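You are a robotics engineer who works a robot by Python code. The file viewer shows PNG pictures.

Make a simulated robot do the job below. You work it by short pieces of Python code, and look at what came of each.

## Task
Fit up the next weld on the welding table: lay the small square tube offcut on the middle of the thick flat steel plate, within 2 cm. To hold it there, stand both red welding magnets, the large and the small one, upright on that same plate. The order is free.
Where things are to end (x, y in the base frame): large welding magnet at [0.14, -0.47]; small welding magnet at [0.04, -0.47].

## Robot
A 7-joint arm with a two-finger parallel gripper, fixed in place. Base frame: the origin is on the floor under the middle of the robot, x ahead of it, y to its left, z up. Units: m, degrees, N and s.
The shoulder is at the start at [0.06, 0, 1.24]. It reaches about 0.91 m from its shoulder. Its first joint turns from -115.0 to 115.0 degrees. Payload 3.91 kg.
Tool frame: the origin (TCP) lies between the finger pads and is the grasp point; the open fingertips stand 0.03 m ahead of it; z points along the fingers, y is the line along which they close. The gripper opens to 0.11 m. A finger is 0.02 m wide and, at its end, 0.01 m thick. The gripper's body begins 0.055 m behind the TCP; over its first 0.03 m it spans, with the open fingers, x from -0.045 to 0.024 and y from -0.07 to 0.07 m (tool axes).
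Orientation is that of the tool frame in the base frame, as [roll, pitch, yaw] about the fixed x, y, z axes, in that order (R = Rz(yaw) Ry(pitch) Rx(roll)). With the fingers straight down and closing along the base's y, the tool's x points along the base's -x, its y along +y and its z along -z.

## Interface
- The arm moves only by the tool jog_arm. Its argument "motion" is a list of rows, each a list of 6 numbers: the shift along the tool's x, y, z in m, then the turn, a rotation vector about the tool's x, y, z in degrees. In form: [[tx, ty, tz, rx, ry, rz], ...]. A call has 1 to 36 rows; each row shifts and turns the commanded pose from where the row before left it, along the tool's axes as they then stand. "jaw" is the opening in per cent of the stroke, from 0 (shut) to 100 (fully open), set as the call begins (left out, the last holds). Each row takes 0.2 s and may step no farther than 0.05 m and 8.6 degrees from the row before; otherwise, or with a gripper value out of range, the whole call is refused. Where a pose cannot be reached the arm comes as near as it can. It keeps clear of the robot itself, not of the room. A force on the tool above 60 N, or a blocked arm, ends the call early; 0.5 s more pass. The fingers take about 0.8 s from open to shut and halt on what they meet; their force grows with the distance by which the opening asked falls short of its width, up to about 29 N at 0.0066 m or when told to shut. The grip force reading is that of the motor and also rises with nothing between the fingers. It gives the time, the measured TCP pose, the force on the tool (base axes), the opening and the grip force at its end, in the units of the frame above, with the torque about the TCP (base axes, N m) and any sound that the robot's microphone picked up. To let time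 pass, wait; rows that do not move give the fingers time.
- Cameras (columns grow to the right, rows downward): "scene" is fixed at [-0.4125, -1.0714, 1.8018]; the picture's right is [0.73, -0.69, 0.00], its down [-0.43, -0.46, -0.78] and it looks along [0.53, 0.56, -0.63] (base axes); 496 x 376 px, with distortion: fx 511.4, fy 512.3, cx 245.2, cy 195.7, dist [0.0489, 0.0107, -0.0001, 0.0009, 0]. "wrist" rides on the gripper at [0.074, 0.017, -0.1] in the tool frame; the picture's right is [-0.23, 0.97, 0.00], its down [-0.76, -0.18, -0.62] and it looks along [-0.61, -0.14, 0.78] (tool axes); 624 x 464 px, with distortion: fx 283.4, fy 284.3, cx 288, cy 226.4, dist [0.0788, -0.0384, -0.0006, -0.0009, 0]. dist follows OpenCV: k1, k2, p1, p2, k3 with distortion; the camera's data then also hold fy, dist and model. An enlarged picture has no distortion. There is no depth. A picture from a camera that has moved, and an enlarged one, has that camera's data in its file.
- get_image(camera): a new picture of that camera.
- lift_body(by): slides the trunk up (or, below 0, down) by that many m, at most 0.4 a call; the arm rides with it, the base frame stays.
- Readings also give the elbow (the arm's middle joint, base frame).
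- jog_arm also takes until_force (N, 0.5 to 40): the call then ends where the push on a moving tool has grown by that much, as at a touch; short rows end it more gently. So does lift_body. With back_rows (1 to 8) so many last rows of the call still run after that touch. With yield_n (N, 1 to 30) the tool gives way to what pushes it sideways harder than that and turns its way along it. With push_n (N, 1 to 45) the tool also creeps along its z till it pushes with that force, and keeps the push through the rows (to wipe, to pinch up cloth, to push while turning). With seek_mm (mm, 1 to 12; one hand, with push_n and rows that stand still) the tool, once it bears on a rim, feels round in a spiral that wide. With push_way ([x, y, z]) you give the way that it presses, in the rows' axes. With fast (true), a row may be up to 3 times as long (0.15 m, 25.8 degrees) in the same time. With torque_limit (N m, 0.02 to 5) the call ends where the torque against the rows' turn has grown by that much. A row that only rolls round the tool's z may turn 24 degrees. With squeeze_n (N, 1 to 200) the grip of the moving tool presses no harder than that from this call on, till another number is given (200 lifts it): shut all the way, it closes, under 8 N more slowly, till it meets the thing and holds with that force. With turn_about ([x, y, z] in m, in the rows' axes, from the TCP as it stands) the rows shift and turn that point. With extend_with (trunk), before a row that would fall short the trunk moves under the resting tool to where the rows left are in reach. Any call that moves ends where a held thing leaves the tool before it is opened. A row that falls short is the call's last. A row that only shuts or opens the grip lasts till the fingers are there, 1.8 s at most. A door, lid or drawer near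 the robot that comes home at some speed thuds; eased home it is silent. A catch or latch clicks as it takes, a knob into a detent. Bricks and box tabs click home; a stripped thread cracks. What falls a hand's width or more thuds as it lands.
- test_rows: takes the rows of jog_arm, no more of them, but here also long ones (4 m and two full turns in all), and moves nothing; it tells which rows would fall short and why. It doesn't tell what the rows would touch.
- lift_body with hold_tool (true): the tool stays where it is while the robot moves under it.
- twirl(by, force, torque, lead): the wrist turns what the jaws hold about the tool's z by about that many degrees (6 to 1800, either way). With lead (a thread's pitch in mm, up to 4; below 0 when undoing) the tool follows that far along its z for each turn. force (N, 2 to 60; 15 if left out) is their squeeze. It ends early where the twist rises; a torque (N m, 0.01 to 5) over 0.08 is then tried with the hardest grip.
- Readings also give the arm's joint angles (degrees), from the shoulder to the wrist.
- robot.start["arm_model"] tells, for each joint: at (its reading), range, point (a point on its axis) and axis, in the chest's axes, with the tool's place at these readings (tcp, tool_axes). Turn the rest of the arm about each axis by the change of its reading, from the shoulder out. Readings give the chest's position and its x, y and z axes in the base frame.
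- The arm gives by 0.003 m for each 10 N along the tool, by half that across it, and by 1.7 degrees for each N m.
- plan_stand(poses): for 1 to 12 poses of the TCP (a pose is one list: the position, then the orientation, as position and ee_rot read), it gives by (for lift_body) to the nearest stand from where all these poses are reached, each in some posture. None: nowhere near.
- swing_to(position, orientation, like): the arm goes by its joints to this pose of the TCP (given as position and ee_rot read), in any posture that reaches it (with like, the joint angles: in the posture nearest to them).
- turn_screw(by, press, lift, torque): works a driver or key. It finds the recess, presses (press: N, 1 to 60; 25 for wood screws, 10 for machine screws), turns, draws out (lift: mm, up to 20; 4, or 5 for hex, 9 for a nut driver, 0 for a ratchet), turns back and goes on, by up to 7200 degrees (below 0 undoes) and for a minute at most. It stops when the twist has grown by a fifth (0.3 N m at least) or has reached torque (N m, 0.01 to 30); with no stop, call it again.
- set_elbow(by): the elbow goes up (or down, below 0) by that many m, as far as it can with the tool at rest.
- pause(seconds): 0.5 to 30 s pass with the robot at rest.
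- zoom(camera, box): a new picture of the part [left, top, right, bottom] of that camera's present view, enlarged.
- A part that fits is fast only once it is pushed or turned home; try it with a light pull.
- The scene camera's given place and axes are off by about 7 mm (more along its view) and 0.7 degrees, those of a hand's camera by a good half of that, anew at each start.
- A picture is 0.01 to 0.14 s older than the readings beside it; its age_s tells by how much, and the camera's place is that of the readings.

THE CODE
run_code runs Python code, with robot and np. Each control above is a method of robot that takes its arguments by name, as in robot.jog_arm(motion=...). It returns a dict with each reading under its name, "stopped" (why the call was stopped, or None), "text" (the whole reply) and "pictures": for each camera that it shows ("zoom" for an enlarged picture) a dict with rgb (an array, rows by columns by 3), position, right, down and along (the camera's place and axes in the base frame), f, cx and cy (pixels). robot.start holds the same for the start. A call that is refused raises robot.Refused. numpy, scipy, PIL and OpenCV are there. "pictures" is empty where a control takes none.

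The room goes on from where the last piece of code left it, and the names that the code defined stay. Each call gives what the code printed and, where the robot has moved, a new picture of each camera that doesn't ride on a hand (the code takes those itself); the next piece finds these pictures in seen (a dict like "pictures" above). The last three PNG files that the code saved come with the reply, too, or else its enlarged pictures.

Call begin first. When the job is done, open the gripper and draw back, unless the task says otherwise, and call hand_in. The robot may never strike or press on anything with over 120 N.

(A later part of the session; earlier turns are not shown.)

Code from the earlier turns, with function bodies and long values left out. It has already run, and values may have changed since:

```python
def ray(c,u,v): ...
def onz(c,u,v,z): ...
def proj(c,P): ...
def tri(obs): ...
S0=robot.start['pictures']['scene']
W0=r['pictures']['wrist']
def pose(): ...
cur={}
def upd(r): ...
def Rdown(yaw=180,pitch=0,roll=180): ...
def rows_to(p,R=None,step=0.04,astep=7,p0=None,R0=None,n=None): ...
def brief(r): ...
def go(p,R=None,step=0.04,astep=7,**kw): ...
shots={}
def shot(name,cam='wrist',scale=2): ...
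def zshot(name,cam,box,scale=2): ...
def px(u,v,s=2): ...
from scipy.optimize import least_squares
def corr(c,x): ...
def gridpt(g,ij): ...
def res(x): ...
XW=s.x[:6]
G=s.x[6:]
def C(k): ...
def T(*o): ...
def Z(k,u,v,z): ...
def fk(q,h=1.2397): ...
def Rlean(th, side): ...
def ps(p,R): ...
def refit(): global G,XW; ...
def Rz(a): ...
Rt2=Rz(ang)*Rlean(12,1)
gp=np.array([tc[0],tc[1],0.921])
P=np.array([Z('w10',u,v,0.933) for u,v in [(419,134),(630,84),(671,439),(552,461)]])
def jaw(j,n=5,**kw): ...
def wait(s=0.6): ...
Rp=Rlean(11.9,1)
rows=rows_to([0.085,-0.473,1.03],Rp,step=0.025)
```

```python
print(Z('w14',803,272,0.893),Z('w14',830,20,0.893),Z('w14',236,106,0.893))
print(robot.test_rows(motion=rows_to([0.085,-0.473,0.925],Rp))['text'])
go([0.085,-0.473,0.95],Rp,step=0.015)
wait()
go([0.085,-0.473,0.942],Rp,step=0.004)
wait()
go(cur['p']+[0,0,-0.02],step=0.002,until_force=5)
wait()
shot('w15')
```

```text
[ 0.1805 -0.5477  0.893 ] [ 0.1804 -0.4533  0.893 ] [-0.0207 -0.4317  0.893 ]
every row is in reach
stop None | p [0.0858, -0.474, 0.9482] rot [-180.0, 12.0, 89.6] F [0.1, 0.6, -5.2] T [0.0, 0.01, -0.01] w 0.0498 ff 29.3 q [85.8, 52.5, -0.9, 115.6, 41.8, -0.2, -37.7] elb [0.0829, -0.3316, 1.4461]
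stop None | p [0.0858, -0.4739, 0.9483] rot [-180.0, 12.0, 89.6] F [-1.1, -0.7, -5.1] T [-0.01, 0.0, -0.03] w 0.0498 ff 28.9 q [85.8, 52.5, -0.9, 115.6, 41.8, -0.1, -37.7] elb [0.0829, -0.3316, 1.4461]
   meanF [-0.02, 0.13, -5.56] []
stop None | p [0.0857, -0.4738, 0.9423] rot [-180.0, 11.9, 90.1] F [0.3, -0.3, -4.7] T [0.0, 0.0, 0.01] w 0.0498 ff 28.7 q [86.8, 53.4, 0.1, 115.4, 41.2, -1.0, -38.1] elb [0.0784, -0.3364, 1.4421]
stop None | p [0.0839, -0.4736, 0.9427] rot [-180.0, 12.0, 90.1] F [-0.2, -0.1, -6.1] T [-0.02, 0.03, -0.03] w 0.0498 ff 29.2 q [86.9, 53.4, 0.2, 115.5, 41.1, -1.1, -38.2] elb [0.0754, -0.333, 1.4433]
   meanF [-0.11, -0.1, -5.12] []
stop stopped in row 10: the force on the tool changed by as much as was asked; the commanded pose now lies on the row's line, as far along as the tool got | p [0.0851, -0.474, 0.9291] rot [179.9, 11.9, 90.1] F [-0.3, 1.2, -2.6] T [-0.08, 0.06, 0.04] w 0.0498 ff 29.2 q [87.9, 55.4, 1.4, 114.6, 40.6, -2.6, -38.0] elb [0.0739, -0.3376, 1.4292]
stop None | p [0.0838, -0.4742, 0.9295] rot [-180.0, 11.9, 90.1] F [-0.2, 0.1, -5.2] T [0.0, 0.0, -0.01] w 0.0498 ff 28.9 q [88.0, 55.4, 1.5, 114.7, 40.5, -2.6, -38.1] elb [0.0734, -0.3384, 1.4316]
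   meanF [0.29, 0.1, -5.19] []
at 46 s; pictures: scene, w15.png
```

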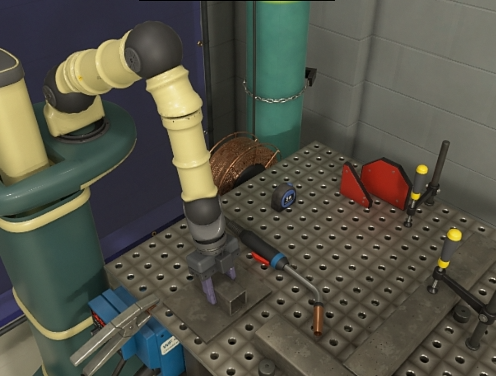

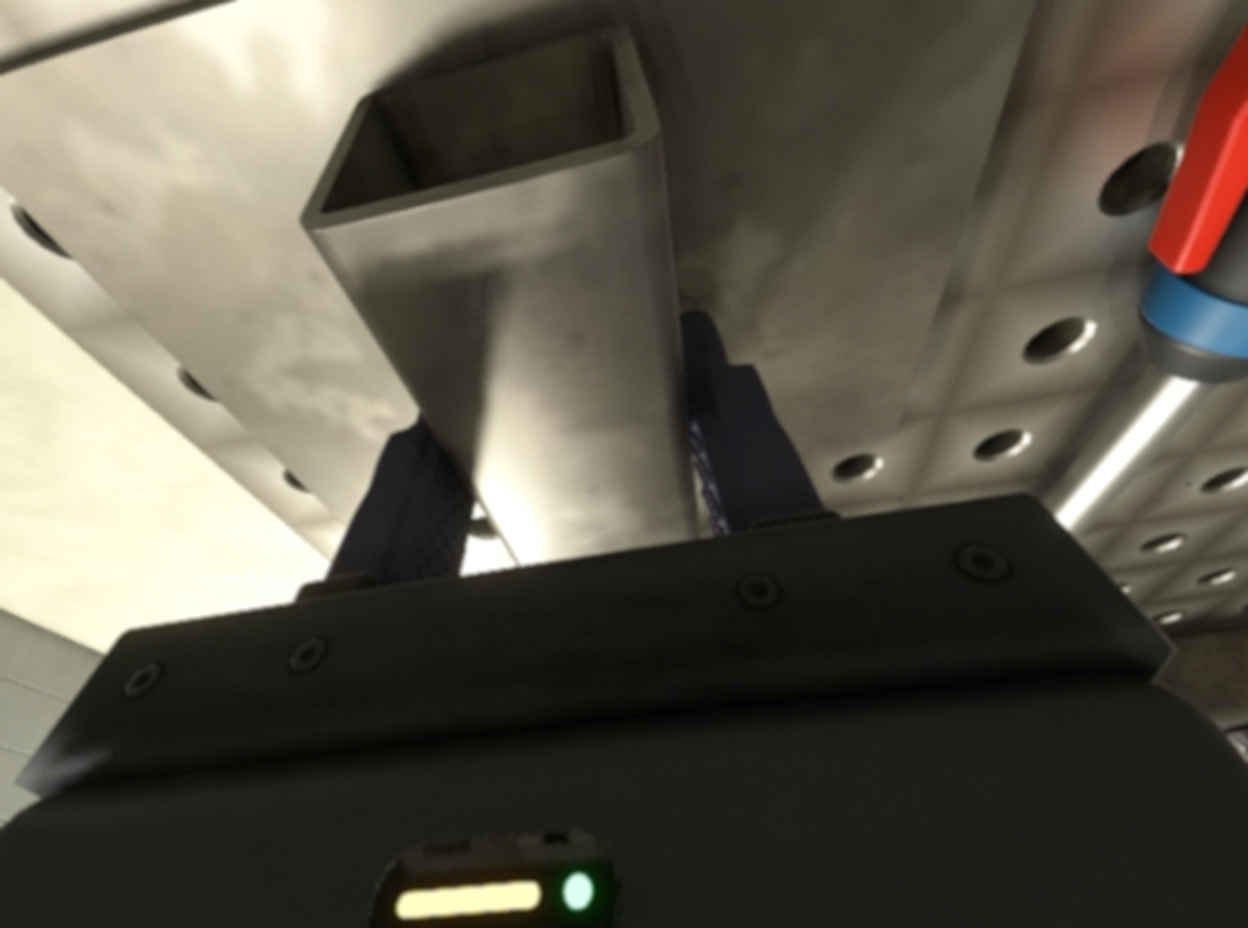

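```python
go(cur['p']+[0.001,0,-0.0012],step=0.001)
wait()
jaw(70)
wait()
go(cur['p']+[0,0.01,0.06],step=0.015)
go([0.085,-0.44,1.08],Rlean(0,1))
wait()
shot('w16')
```

```text
stop None | p [0.084, -0.4743, 0.9295] rot [-180.0, 12.0, 90.1] F [-1.3, -0.4, -3.3] T [-0.16, -0.06, -0.02] w 0.0498 ff 28.9 q [87.9, 55.4, 1.4, 114.6, 40.5, -2.6, -38.0] elb [0.0734, -0.3384, 1.4316]
stop None | p [0.085, -0.4744, 0.9291] rot [180.0, 11.9, 90.1] F [-1.2, 0.2, -1.2] T [0.27, 0.03, 0.04] w 0.0498 ff 28.6 q [88.0, 55.4, 1.6, 114.7, 40.5, -2.8, -38.0] elb [0.0734, -0.3384, 1.4316]
   meanF [-0.25, -0.24, -2.6] []
stop None | p [0.0846, -0.4741, 0.9288] rot [180.0, 11.8, 90.1] F [0.6, 0.1, 0.3] T [0.02, -0.04, -0.02] w 0.0768 ff 0.1 q [88.0, 55.4, 1.5, 114.7, 40.5, -2.7, -38.0] elb [0.0734, -0.3384, 1.4316]
stop None | p [0.0846, -0.4741, 0.9289] rot [180.0, 11.8, 90.1] F [0.0, -0.3, -0.2] T [-0.02, 0.01, -0.01] w 0.0768 ff 0.0 q [88.0, 55.4, 1.5, 114.7, 40.5, -2.7, -38.0] elb [0.0734, -0.3384, 1.4316]
   meanF [-0.18, 0.17, 0.01] []
stop None | p [0.0843, -0.4632, 0.9884] rot [180.0, 11.8, 90.1] F [-0.1, -0.2, -0.4] T [-0.04, -0.03, 0.01] w 0.0768 ff 0.0 q [83.3, 46.6, -4.3, 118.9, 40.6, 3.6, -36.4] elb [0.0941, -0.3071, 1.4806]
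stop None | p [0.0848, -0.4422, 1.0794] rot [179.8, 0.2, 90.2] F [-0.4, 0.1, -0.1] T [-0.03, 0.02, 0.01] w 0.0768 ff 0.1 q [67.0, 37.9, -26.6, 115.1, 30.1, 33.6, -24.4] elb [0.1488, -0.2539, 1.524]
stop None | p [0.0844, -0.4419, 1.0796] rot [179.8, 0.2, 90.2] F [-0.7, 1.1, 0.0] T [-0.02, 0.03, -0.01] w 0.0768 ff 0.0 q [67.0, 37.9, -26.6, 115.0, 30.1, 33.7, -24.4] elb [0.1488, -0.2539, 1.524]
   meanF [-0.37, 0.03, 0.03] []
at 53 s; pictures: scene, w16.png
```

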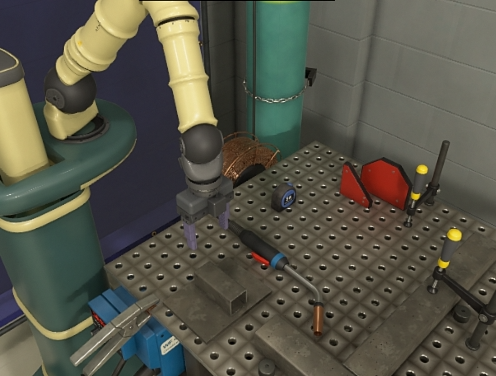

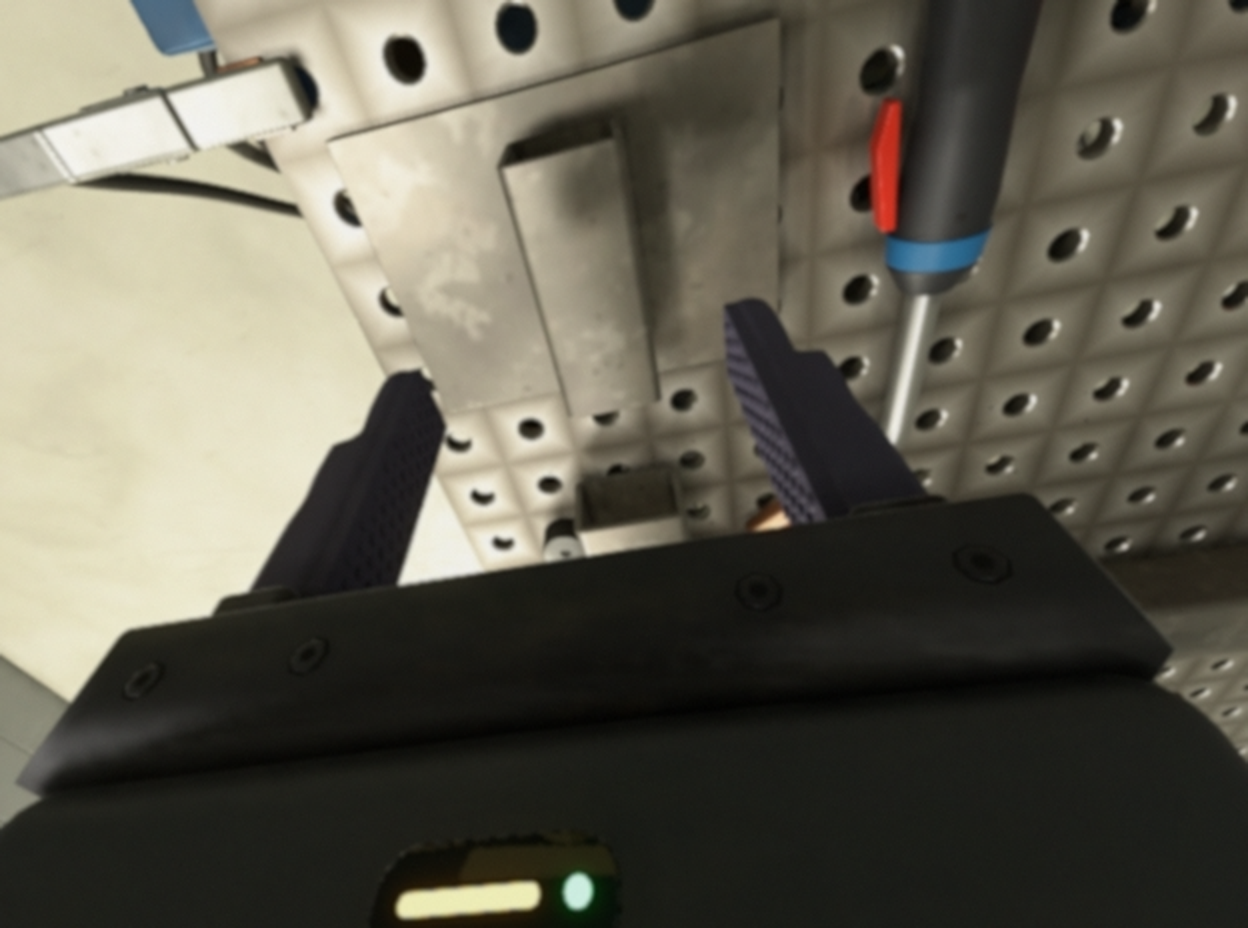

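```python
P=np.array([Z('w16',u,v,0.943) for u,v in [(501,169),(620,138),(660,400),(570,417)]]);print(P,P.mean(0))
P=np.array([Z('w16',u,v,0.893) for u,v in [(328,142),(779,20),(449,415)]]);print(P,(P[1]+P[2])/2)
Wc=corr(W0,XW)
# cylinder from silhouettes
def cres(x):
    o=[]
    for c,u,v in [(S0,249,100),(S0,305,100),(S0,252,20),(S0,309,20),(Wc,345,180),(Wc,357,250),(Wc,392,140),(Wc,437,245)]:
        p,d=ray(c,u,v);d2=d[:2]/np.linalg.norm(d[:2]);w=x[:2]-p[:2]
        o.append(abs(w[0]*d2[1]-w[1]*d2[0])-x[2])
    return o
s=least_squares(cres,[0.75,0,0.1]);print(s.x,s.fun)
print('spool',tri([(S0,240,135),(Wc,283,150)]), [Z('w3',u,v,0.9) for u,v in [(1130,400),(1140,215),(1070,465)]])
print('tape',T(('w1',755,208),('w2',1072,194)))
# magnets
print('small top',T(('w9',1062,52),('w1',645,450)))
print('large',T(('w9',1175,305),('w1',586,541)),T(('w9',1068,424),('w1',522,553)),T(('w9',953,430),('w1',473,522)),T(('w9',1179,72),('w1',644,494)))
print('large base',Z('w9',886,330,G[2]),Z('w9',968,158,G[2]),Z('w11',1052,458,G[2]),Z('w11',1185,326,G[2]))
print('small base',Z('w9',818,206,G[2]),Z('w9',878,0,G[2]),Z('w11',1000,282,G[2]),Z('w11',1172,5,G[2]))
```

```text
[[ 0.0626 -0.415   0.943 ]
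 [ 0.1097 -0.4148  0.943 ]
 [ 0.1099 -0.5345  0.943 ]
 [ 0.0625 -0.5346  0.943 ]] [ 0.0862 -0.4747  0.943 ]
[[-0.0189 -0.3977  0.893 ]
 [ 0.1809 -0.3978  0.893 ]
 [-0.0195 -0.5502  0.893 ]] [ 0.0807 -0.474   0.893 ]
[0.8166 0.0544 0.0867] [ 0.0156  0.0133  0.0074  0.0042 -0.0188  0.0005  0.0098 -0.0319]
spool (array([ 0.511 , -0.1111,  0.973 ]), [0.0275, 0.0275]) [array([ 0.4535, -0.1789,  0.9   ]), array([ 0.3176, -0.2161,  0.9   ]), array([ 0.5082, -0.2021,  0.9   ])]
tape (array([ 0.4514, -0.3517,  0.9485]), [0.0009, 0.0009])
small top (array([ 0.5923, -0.4411,  0.9793]), [0.0007, 0.0007])
large (array([ 0.6418, -0.4966,  1.012 ]), [0.0001, 0.0001]) (array([ 0.6456, -0.5484,  1.0095]), [0.0006, 0.0006]) (array([ 0.6468, -0.595 ,  0.9659]), [0.0005, 0.0005]) (array([ 0.6443, -0.4492,  0.9657]), [0.0018, 0.0018])
large base [ 0.6494 -0.5972  0.8834] [ 0.6478 -0.5048  0.8834] [ 0.649  -0.5968  0.8834] [ 0.6485 -0.5394  0.8834]
small base [ 0.5867 -0.5245  0.8834] [ 0.5841 -0.4478  0.8834] [ 0.587  -0.5247  0.8834] [ 0.5853 -0.4667  0.8834]
at 53 s; pictures: none, as the robot has not moved
```

```python
go([0.20,-0.44,1.12],Rlean(0,1))
rows=rows_to([0.60,-0.385,1.12],Rlean(15,1));print(robot.test_rows(motion=rows)['text'])
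go([0.45,-0.40,1.12],Rlean(10,1))
brief(upd(robot.lift_body(by=-0.08,hold_tool=True)))
go([0.60,-0.385,1.11],Rlean(15,1))
wait()
shot('w17')
```

```text
stop None | p [0.2026, -0.4386, 1.1218] rot [-179.8, 0.1, 89.8] F [0.1, 0.1, -0.1] T [-0.02, -0.01, -0.01] w 0.0768 ff 0.1 q [49.4, 35.8, -30.8, 109.7, 26.4, 41.7, -5.4] elb [0.2093, -0.2023, 1.5374]
every row is in reach
stop None | p [0.4506, -0.3992, 1.1171] rot [179.8, 9.9, 89.9] F [0.1, -0.1, 0.4] T [-0.03, 0.01, 0.01] w 0.0768 ff 0.1 q [20.5, 46.0, -35.6, 93.1, 27.1, 42.4, 25.2] elb [0.3328, -0.1263, 1.4884]
stop None | p [0.4504, -0.399, 1.1174] rot [179.7, 9.9, 90.0] F [0.2, -0.5, 0.1] T [-0.02, -0.02, -0.03] w 0.0768 ff 0.1 q [18.4, 40.1, -39.8, 88.7, 23.1, 52.5, 27.6] elb [0.31, -0.11, 1.4362]
stop None | p [0.5971, -0.385, 1.1091] rot [-179.9, 14.8, 89.9] F [-0.3, 0.3, 0.1] T [-0.05, -0.02, 0.02] w 0.0768 ff 0.0 q [15.0, 56.0, -39.8, 58.2, 22.5, 64.9, 44.5] elb [0.3784, -0.11, 1.3537]
stop None | p [0.597, -0.3849, 1.1089] rot [179.8, 14.9, 89.8] F [0.4, 0.0, 0.3] T [-0.08, 0.0, 0.02] w 0.0768 ff 0.0 q [15.1, 55.8, -39.8, 58.5, 22.6, 64.6, 44.4] elb [0.3819, -0.1095, 1.3554]
   meanF [-0.14, -0.28, -0.1] []
at 60 s; pictures: scene, w17.png
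```

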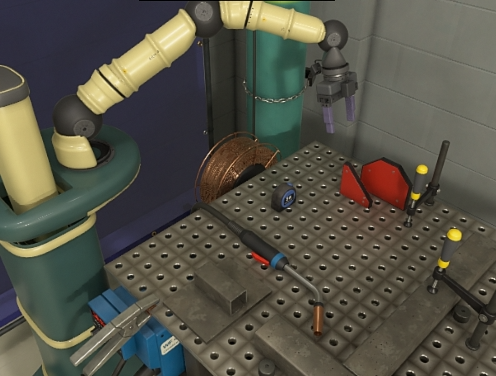

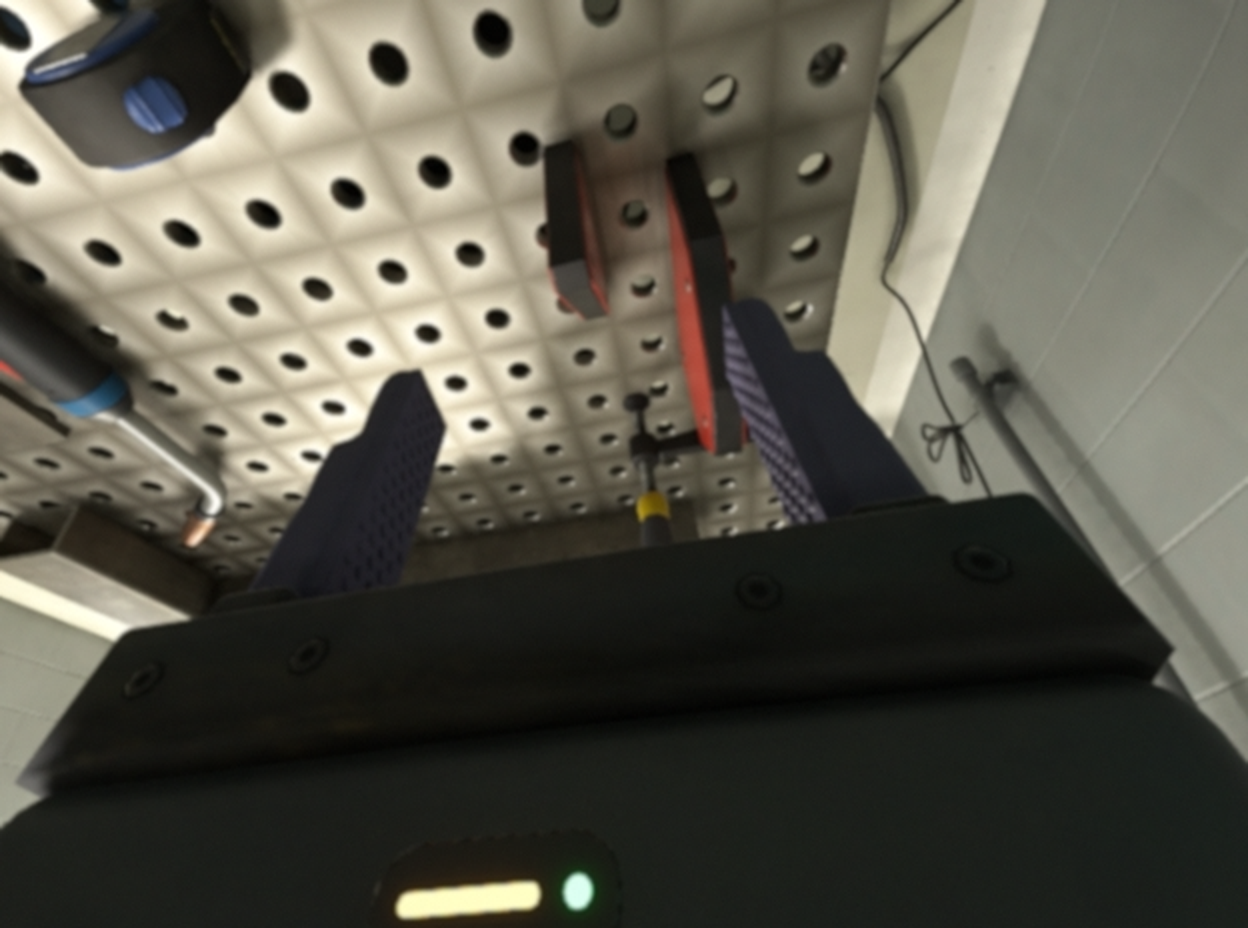

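```python
zshot('wz1','wrist',[240,55,420,240],scale=2)
print(shots['wz1']['rgb'].shape)
for th in (45,55,60,65,70,80):
  for y in (-0.49,-0.505,-0.52):
    R=Rlean(th,1);p=np.array([0.657,y,0.965])
    w=p-R.apply([0,0,0.205]);dist=np.linalg.norm(w-[0.06,0,1.16])
    print(th,y,round(dist,3),robot.test_rows(motion=rows_to(p,R))['text'][:230])
```

```text
(458, 624, 3)
45 -0.49 0.691 every row is in reach
45 -0.505 0.699 every row is in reach
45 -0.52 0.707 would fall short: row 6 (row 6: the arm is stretched; short by 0.006 m and 1.0 degrees; no clear posture reaches the last pose from here; it does with the tool turned by [0.0, -21.0, 21.0] degrees about the base axes; with extend_
55 -0.49 0.683 every row is in reach
55 -0.505 0.69 every row is in reach
55 -0.52 0.697 every row is in reach
60 -0.49 0.68 every row is in reach
60 -0.505 0.687 every row is in reach
60 -0.52 0.694 every row is in reach
65 -0.49 0.679 every row is in reach
65 -0.505 0.686 every row is in reach
65 -0.52 0.693 every row is in reach
70 -0.49 0.679 every row is in reach
70 -0.505 0.685 every row is in reach
70 -0.52 0.692 every row is in reach
80 -0.49 0.682 every row is in reach
80 -0.505 0.688 every row is in reach
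80 -0.52 0.695 every row is in reach
at 60 s; pictures: scene, wz1.png
```

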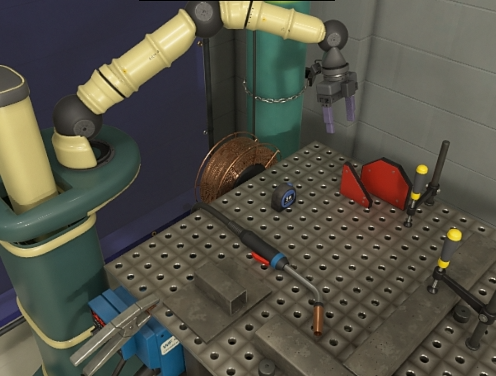

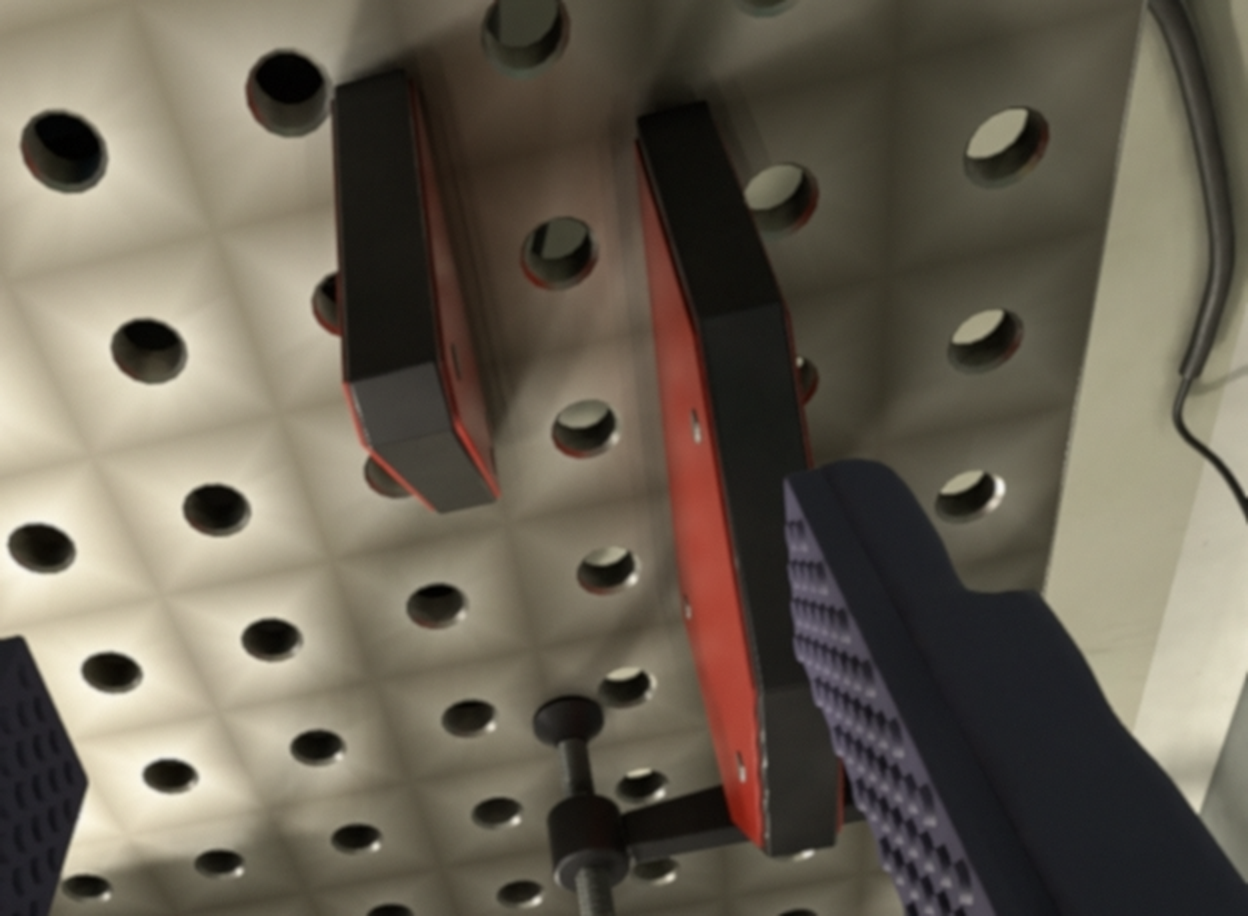

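```python
for u,v in [(289,92),(559,252),(149,350),(585,427),(781,198),(985,340)]: print(Z('wz1',u,v,G[2]))
print('small')
for (u,v),z in [((335,86),.883),((404,69),.883),((353,378),.982),((436,361),.982),((374,447),.982),((452,430),.982),((441,513),.902),((497,499),.902)]: print(Z('wz1',u,v,z))
print('large')
for (u,v),z in [((638,117),.883),((706,100),.883),((702,320),.965),((781,303),.965),((765,692),1.012),((772,857),1.012),((835,845),1.012)]: print(Z('wz1',u,v,z))
print(T(('wz1',374,447),('w9',1064,53)),T(('wz1',441,513),('w9',836,226)),T(('wz1',702,320),('w9',1184,58)),T(('wz1',765,692),('w9',1181,303)),T(('wz1',772,857),('w9',1073,428)))
```

```text
[ 0.575  -0.4252  0.8834]
[ 0.6253 -0.475   0.8834]
[ 0.525  -0.4755  0.8834]
[ 0.6252 -0.5248  0.8834]
[ 0.6763 -0.4745  0.8834]
[ 0.7257 -0.5247  0.8834]
small
[ 0.5846 -0.4265  0.883 ]
[ 0.5995 -0.4266  0.883 ]
[ 0.5849 -0.4293  0.982 ]
[ 0.5992 -0.4296  0.982 ]
[ 0.585  -0.4439  0.982 ]
[ 0.5991 -0.4439  0.982 ]
[ 0.5853 -0.5273  0.902 ]
[ 0.6    -0.5267  0.902 ]
large
[ 0.6463 -0.4485  0.883 ]
[ 0.6609 -0.4484  0.883 ]
[ 0.6459 -0.4449  0.965 ]
[ 0.6599 -0.445   0.965 ]
[ 0.6465 -0.4936  1.012 ]
[ 0.6466 -0.5466  1.012 ]
[ 0.6599 -0.5461  1.012 ]
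(array([ 0.5861, -0.4389,  0.9892]), [0.0003, 0.0003]) (array([ 0.586 , -0.5217,  0.9088]), [0.0, 0.0]) (array([ 0.6462, -0.4473,  0.9606]), [0.0006, 0.0006]) (array([ 0.6472, -0.4979,  1.0087]), [0.0003, 0.0003]) (array([ 0.647 , -0.5495,  1.0101]), [0.0001, 0.0001])
at 60 s; pictures: none, as the robot has not moved
```

```python
Rs=Rlean(30,1)
gs=np.array([0.593,-0.444,0.967])
pre=gs-Rs.apply([0,0,0.075])
print(robot.test_rows(motion=rows_to(pre,Rs)+rows_to(gs,Rs,p0=pre,R0=Rs))['text'])
go(pre,Rs,step=0.02,astep=4,jaw=40)
wait()
shot('w18')
```

```text
every row is in reach
stop None | p [0.594, -0.4082, 1.0319] rot [-179.9, 30.0, 90.4] F [-0.8, 0.1, 0.0] T [-0.04, 0.01, 0.03] w 0.0437 ff 0.1 q [8.3, 62.2, -45.3, 70.2, 19.3, 41.8, 49.0] elb [0.4071, -0.0795, 1.3196]
stop None | p [0.594, -0.4083, 1.0318] rot [-179.9, 30.0, 90.4] F [-1.0, 0.0, 0.2] T [0.01, -0.01, 0.03] w 0.0437 ff 0.1 q [8.3, 62.1, -45.3, 70.3, 19.3, 41.9, 49.0] elb [0.4071, -0.0795, 1.3196]
   meanF [-0.06, -0.03, -0.03] []
at 62 s; pictures: scene, w18.png
```

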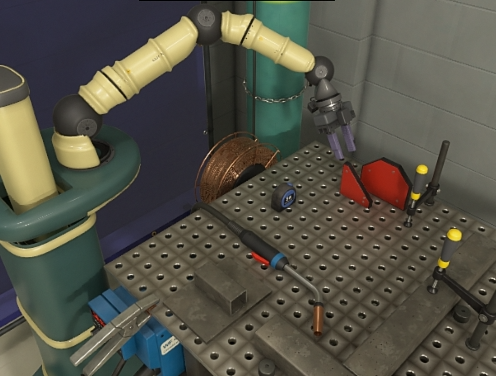

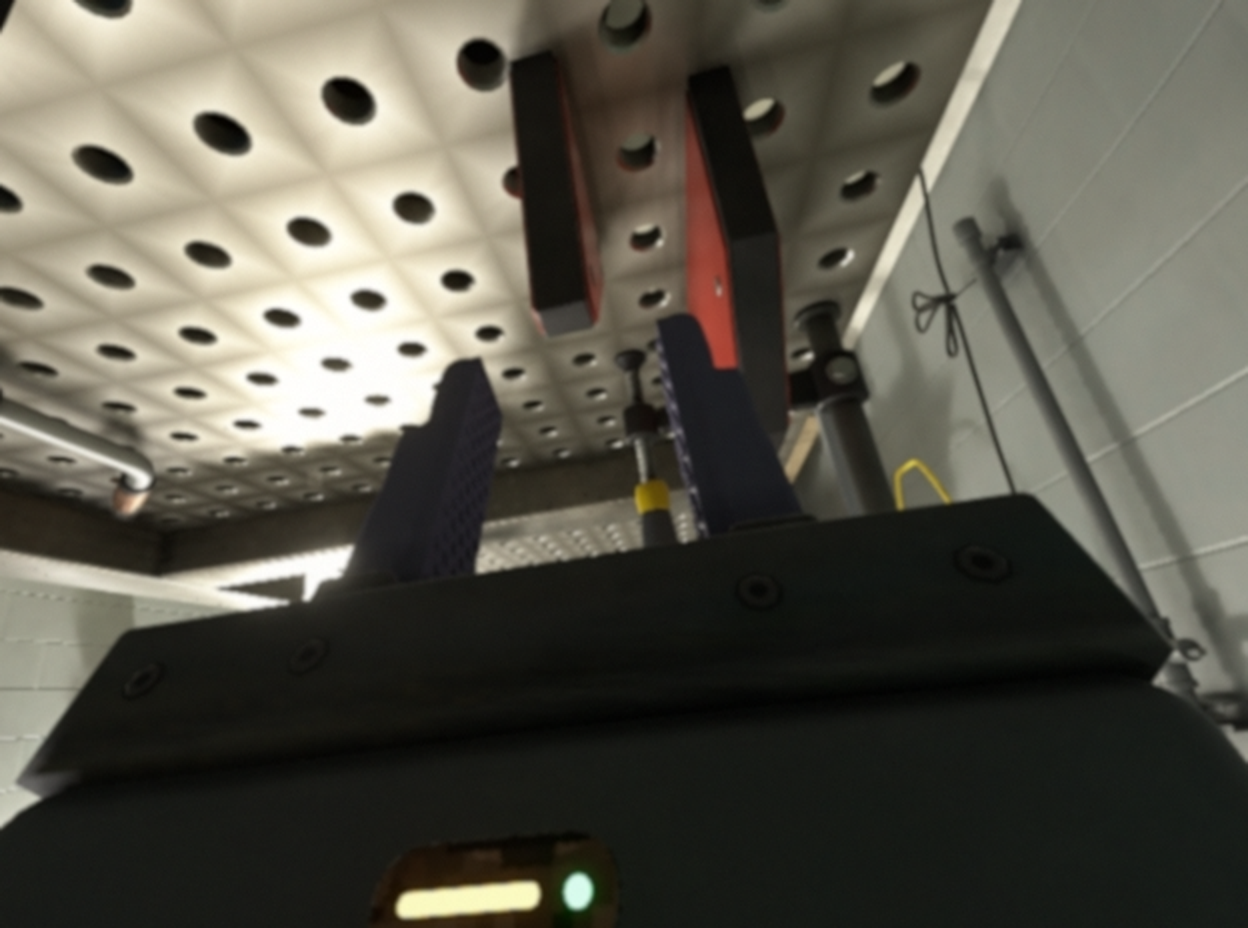

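```python
print(T(('w18',539,312),('wz1',353,378)),T(('w18',583,302),('wz1',436,361)),Z('w18',510,62,.883),Z('w18',552,51,.883))
print(Z('w18',539,312,.985),Z('w18',583,302,.985))
go(gs,Rs,step=0.01,until_force=4)
wait()
shot('w19')
zshot('s_2','scene',[300,125,420,215])
```

```text
(array([ 0.5857, -0.4266,  0.9861]), [0.0002, 0.0002]) (array([ 0.5992, -0.4274,  0.9852]), [0.0003, 0.0003]) [ 0.5847 -0.4254  0.883 ] [ 0.5998 -0.4256  0.883 ]
[ 0.5855 -0.428   0.985 ] [ 0.5988 -0.4277  0.985 ]
stop None | p [0.592, -0.4428, 0.9676] rot [-179.8, 30.0, 89.9] F [-0.8, 0.4, -0.1] T [-0.04, 0.03, 0.0] w 0.0437 ff 0.1 q [13.6, 69.6, -42.8, 64.7, 20.8, 38.8, 49.3] elb [0.4186, -0.114, 1.2686]
stop None | p [0.5919, -0.4428, 0.968] rot [-179.9, 30.0, 89.9] F [-0.1, 0.3, 0.8] T [0.01, 0.01, 0.02] w 0.0437 ff 0.0 q [13.5, 69.6, -42.9, 64.7, 20.8, 38.7, 49.3] elb [0.4186, -0.114, 1.2686]
   meanF [0.25, 0.05, -0.41] []
at 66 s; pictures: scene, w19.png, s_2.png
```

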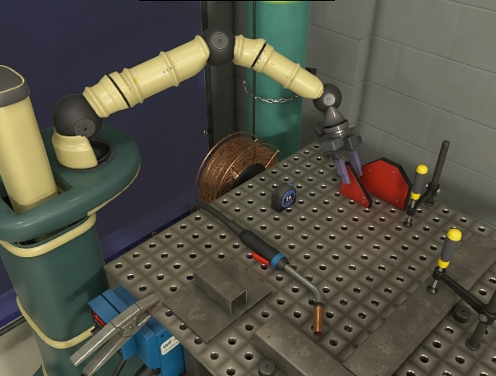

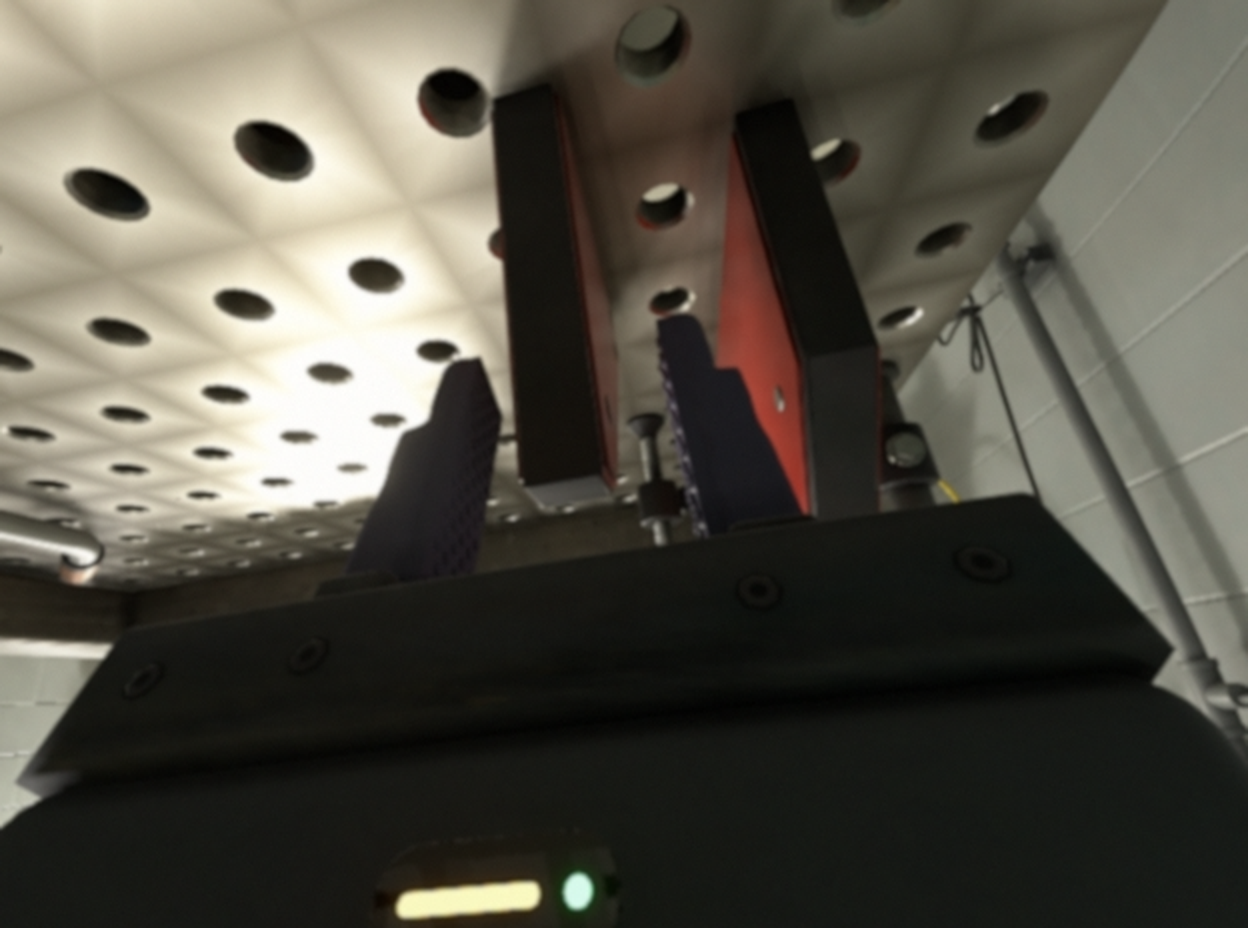

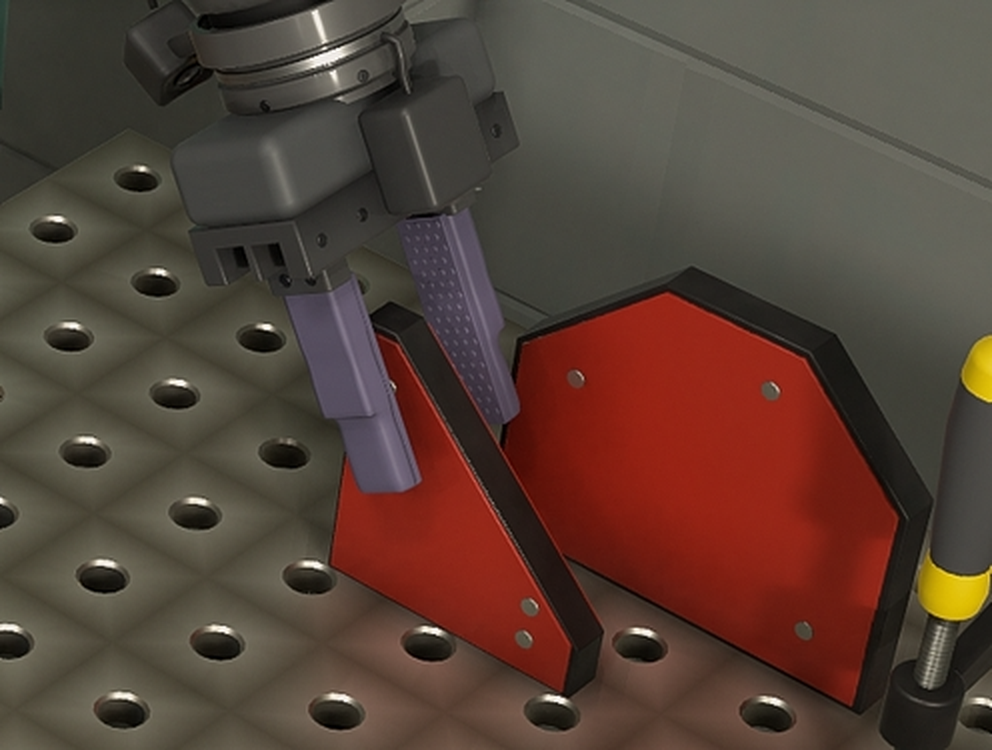

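```python
jaw(0)
wait()
g_small=(cur['p'].copy(),cur['R'])
shot('w20')
for i in range(3):
    r=upd(robot.jog_arm(motion=rows_to(cur['p']+[0,0,0.004],step=0.002)+[[0]*6]*2));brief(r)
wait()
shot('w21')
zshot('s_3','scene',[300,125,420,215])
```

```text
stop None | p [0.5915, -0.4428, 0.9676] rot [-180.0, 30.0, 89.9] F [-2.5, 0.6, 0.5] T [0.0, -0.09, 0.14] w 0.0152 ff 29.0 q [13.6, 69.5, -42.7, 65.0, 20.8, 38.4, 49.0] elb [0.4166, -0.112, 1.2739]
stop None | p [0.5915, -0.4428, 0.9676] rot [-180.0, 30.0, 89.9] F [-2.7, -0.2, -0.5] T [0.03, -0.16, 0.21] w 0.0152 ff 29.6 q [13.6, 69.5, -42.7, 65.0, 20.8, 38.4, 49.0] elb [0.4166, -0.112, 1.2739]
   meanF [-2.64, 0.69, 0.09] []
stop None | p [0.5942, -0.4424, 0.9706] rot [-179.7, 29.8, 89.7] F [0.6, -0.3, -2.7] T [0.06, 0.02, -0.01] w 0.0152 ff 28.8 q [13.5, 69.3, -42.9, 64.6, 20.7, 39.2, 49.3] elb [0.416, -0.1127, 1.2706]
stop None | p [0.5941, -0.4434, 0.976] rot [-179.7, 29.8, 89.7] F [0.0, 0.6, -2.2] T [0.07, 0.01, 0.02] w 0.0152 ff 28.9 q [13.5, 69.0, -43.0, 64.4, 20.6, 39.7, 49.2] elb [0.4149, -0.1133, 1.2748]
stop None | p [0.5939, -0.4413, 0.9801] rot [-179.7, 29.8, 89.7] F [-0.1, -0.1, -2.4] T [0.07, 0.01, -0.01] w 0.0152 ff 28.9 q [13.4, 68.5, -43.1, 64.7, 20.5, 39.8, 49.1] elb [0.4148, -0.109, 1.2773]
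stop None | p [0.594, -0.4412, 0.98] rot [-179.7, 29.8, 89.7] F [0.3, 1.2, -3.8] T [0.07, -0.01, 0.0] w 0.0152 ff 28.6 q [13.4, 68.5, -43.1, 64.7, 20.5, 39.9, 49.1] elb [0.4148, -0.109, 1.2773]
   meanF [-0.04, 0.21, -2.39] []
at 72 s; pictures: scene, w20.png, w21.png, s_3.png
```

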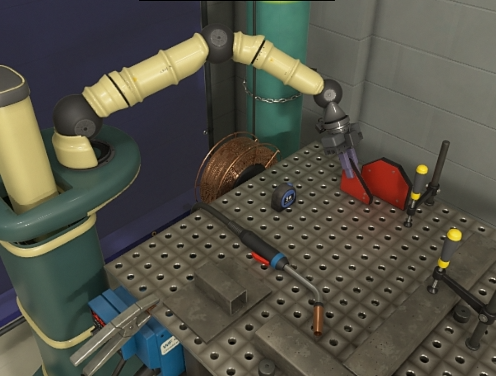

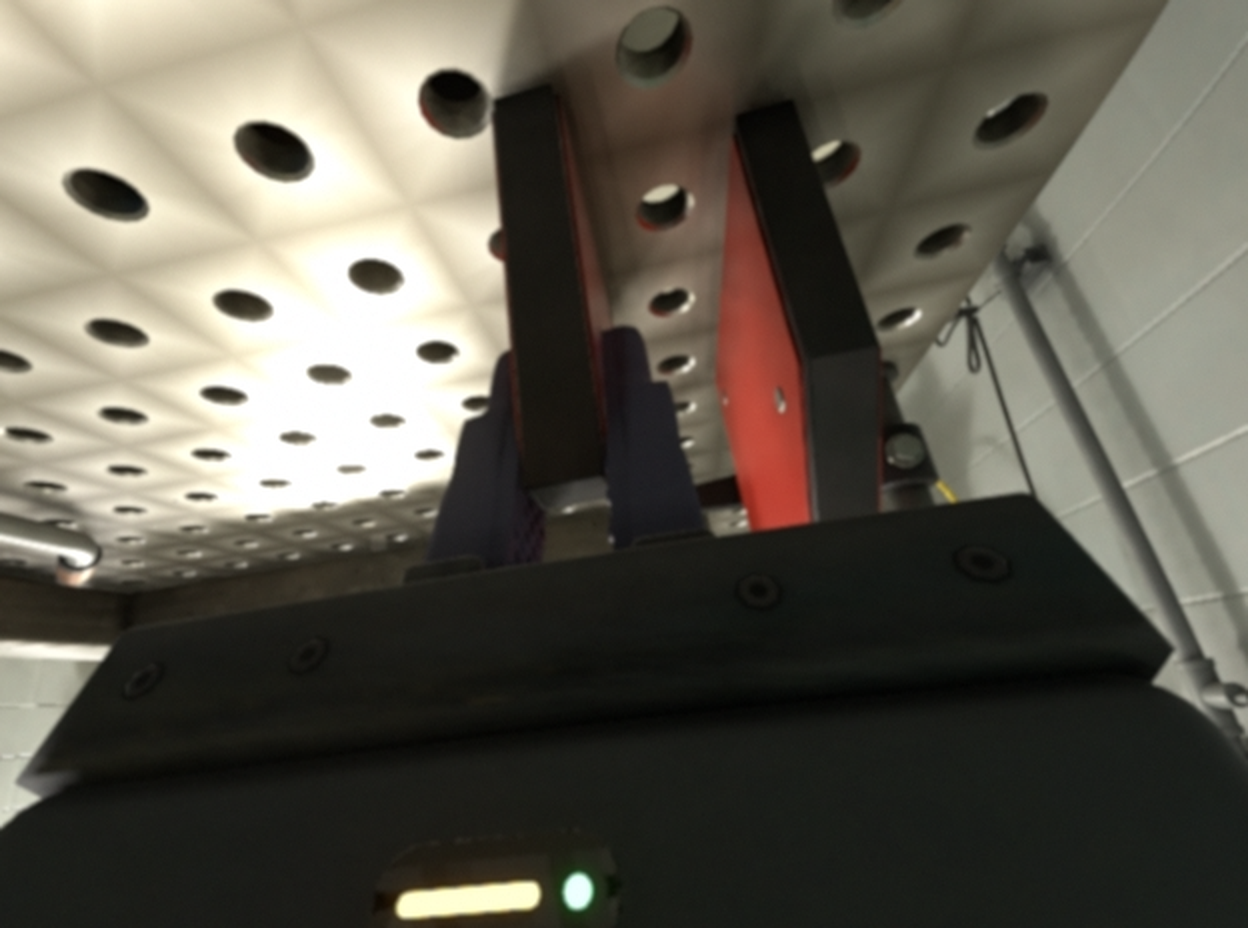

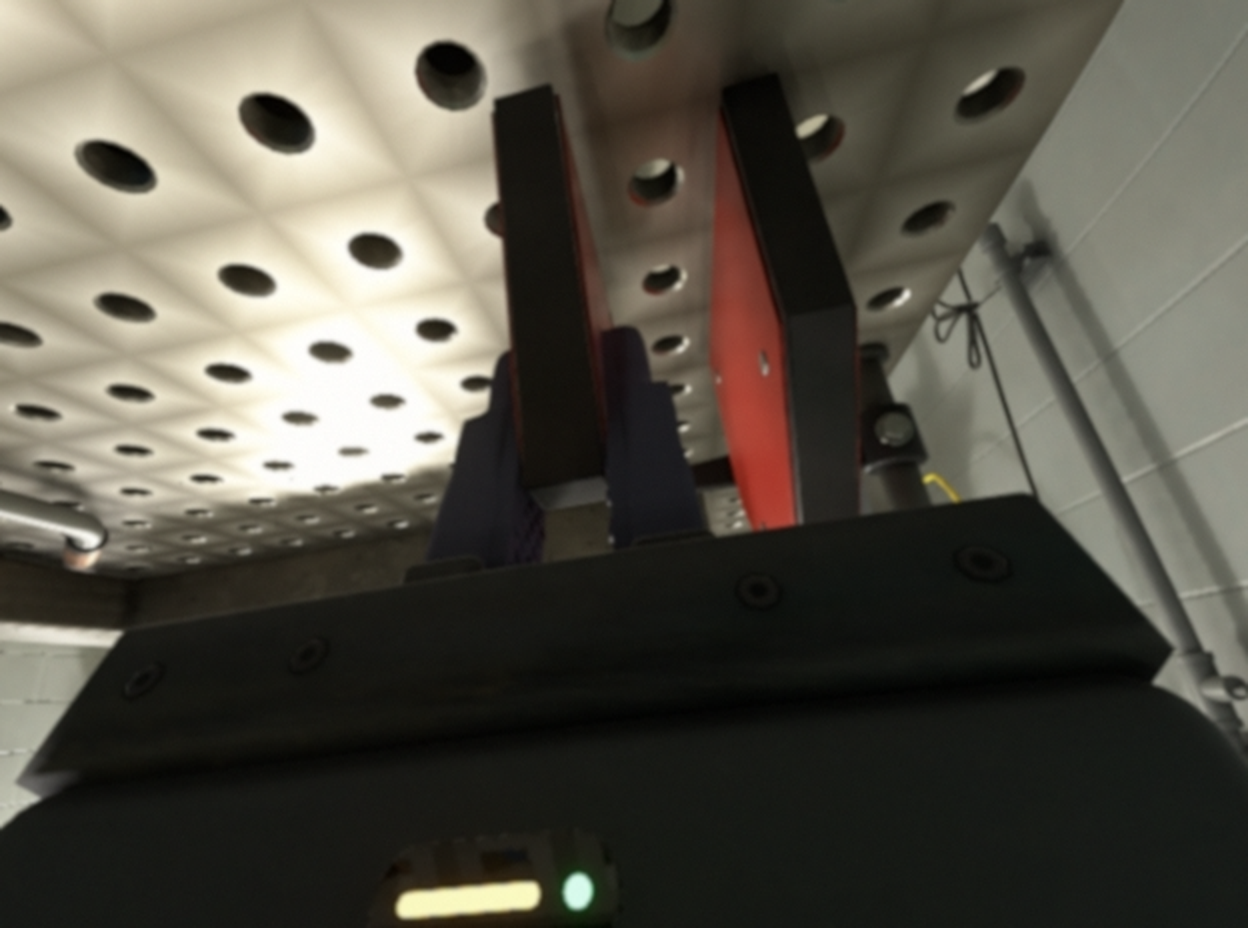

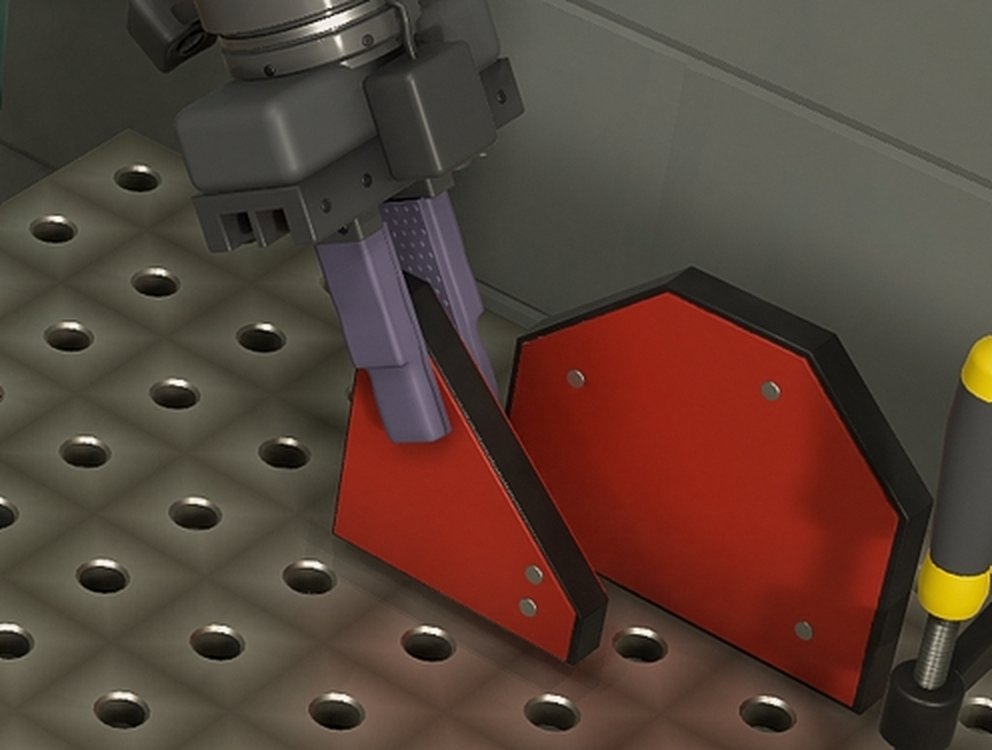

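```python
go([0.585,-0.435,1.09],Rs,step=0.02)
print(robot.test_rows(motion=rows_to([0.04,-0.443,1.09],Rs))['text'])
go([0.35,-0.443,1.09],Rs,step=0.025)
brief(upd(robot.lift_body(by=0.08,hold_tool=True)))
print(robot.test_rows(motion=rows_to([0.04,-0.443,1.09],Rs)+rows_to([0.04,-0.443,0.975],Rs,p0=[0.04,-0.443,1.09],R0=Rs))['text'])
go([0.04,-0.443,1.09],Rs,step=0.02)
wait()
shot('w22')
```

```text
stop None | p [0.5839, -0.4355, 1.0889] rot [-179.9, 30.2, 90.1] F [-0.5, -0.7, -3.4] T [0.04, 0.04, 0.04] w 0.0152 ff 29.3 q [11.3, 58.9, -47.1, 65.5, 19.1, 48.2, 45.5] elb [0.393, -0.0976, 1.3386]
every row is in reach
stop None | p [0.3495, -0.4429, 1.0913] rot [180.0, 30.0, 90.2] F [0.3, 0.6, -3.4] T [0.03, 0.03, -0.05] w 0.0152 ff 28.8 q [18.2, 35.2, -43.0, 111.7, 16.2, 17.1, 24.8] elb [0.2858, -0.0996, 1.4631]
stop None | p [0.3503, -0.4437, 1.0892] rot [-179.9, 30.1, 90.2] F [0.2, -0.6, -3.7] T [0.06, 0.0, -0.01] w 0.0152 ff 28.8 q [25.2, 42.5, -33.2, 114.3, 16.8, 5.5, 26.9] elb [0.3094, -0.1419, 1.5047]
every row is in reach
stop None | p [0.0407, -0.4422, 1.0911] rot [180.0, 30.0, 90.1] F [-0.3, -1.2, -2.6] T [0.06, 0.04, -0.01] w 0.0152 ff 28.7 q [89.8, 29.6, -4.4, 135.6, -14.2, -15.6, 11.5] elb [0.0581, -0.2227, 1.56]
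stop None | p [0.0404, -0.4423, 1.0914] rot [180.0, 30.0, 90.1] F [0.0, 0.7, -3.3] T [0.08, -0.03, 0.03] w 0.0152 ff 29.3 q [89.8, 29.5, -4.4, 135.6, -14.2, -15.5, 11.5] elb [0.0581, -0.2227, 1.56]
   meanF [0.3, -0.37, -2.81] []
at 82 s; pictures: scene, w22.png
```

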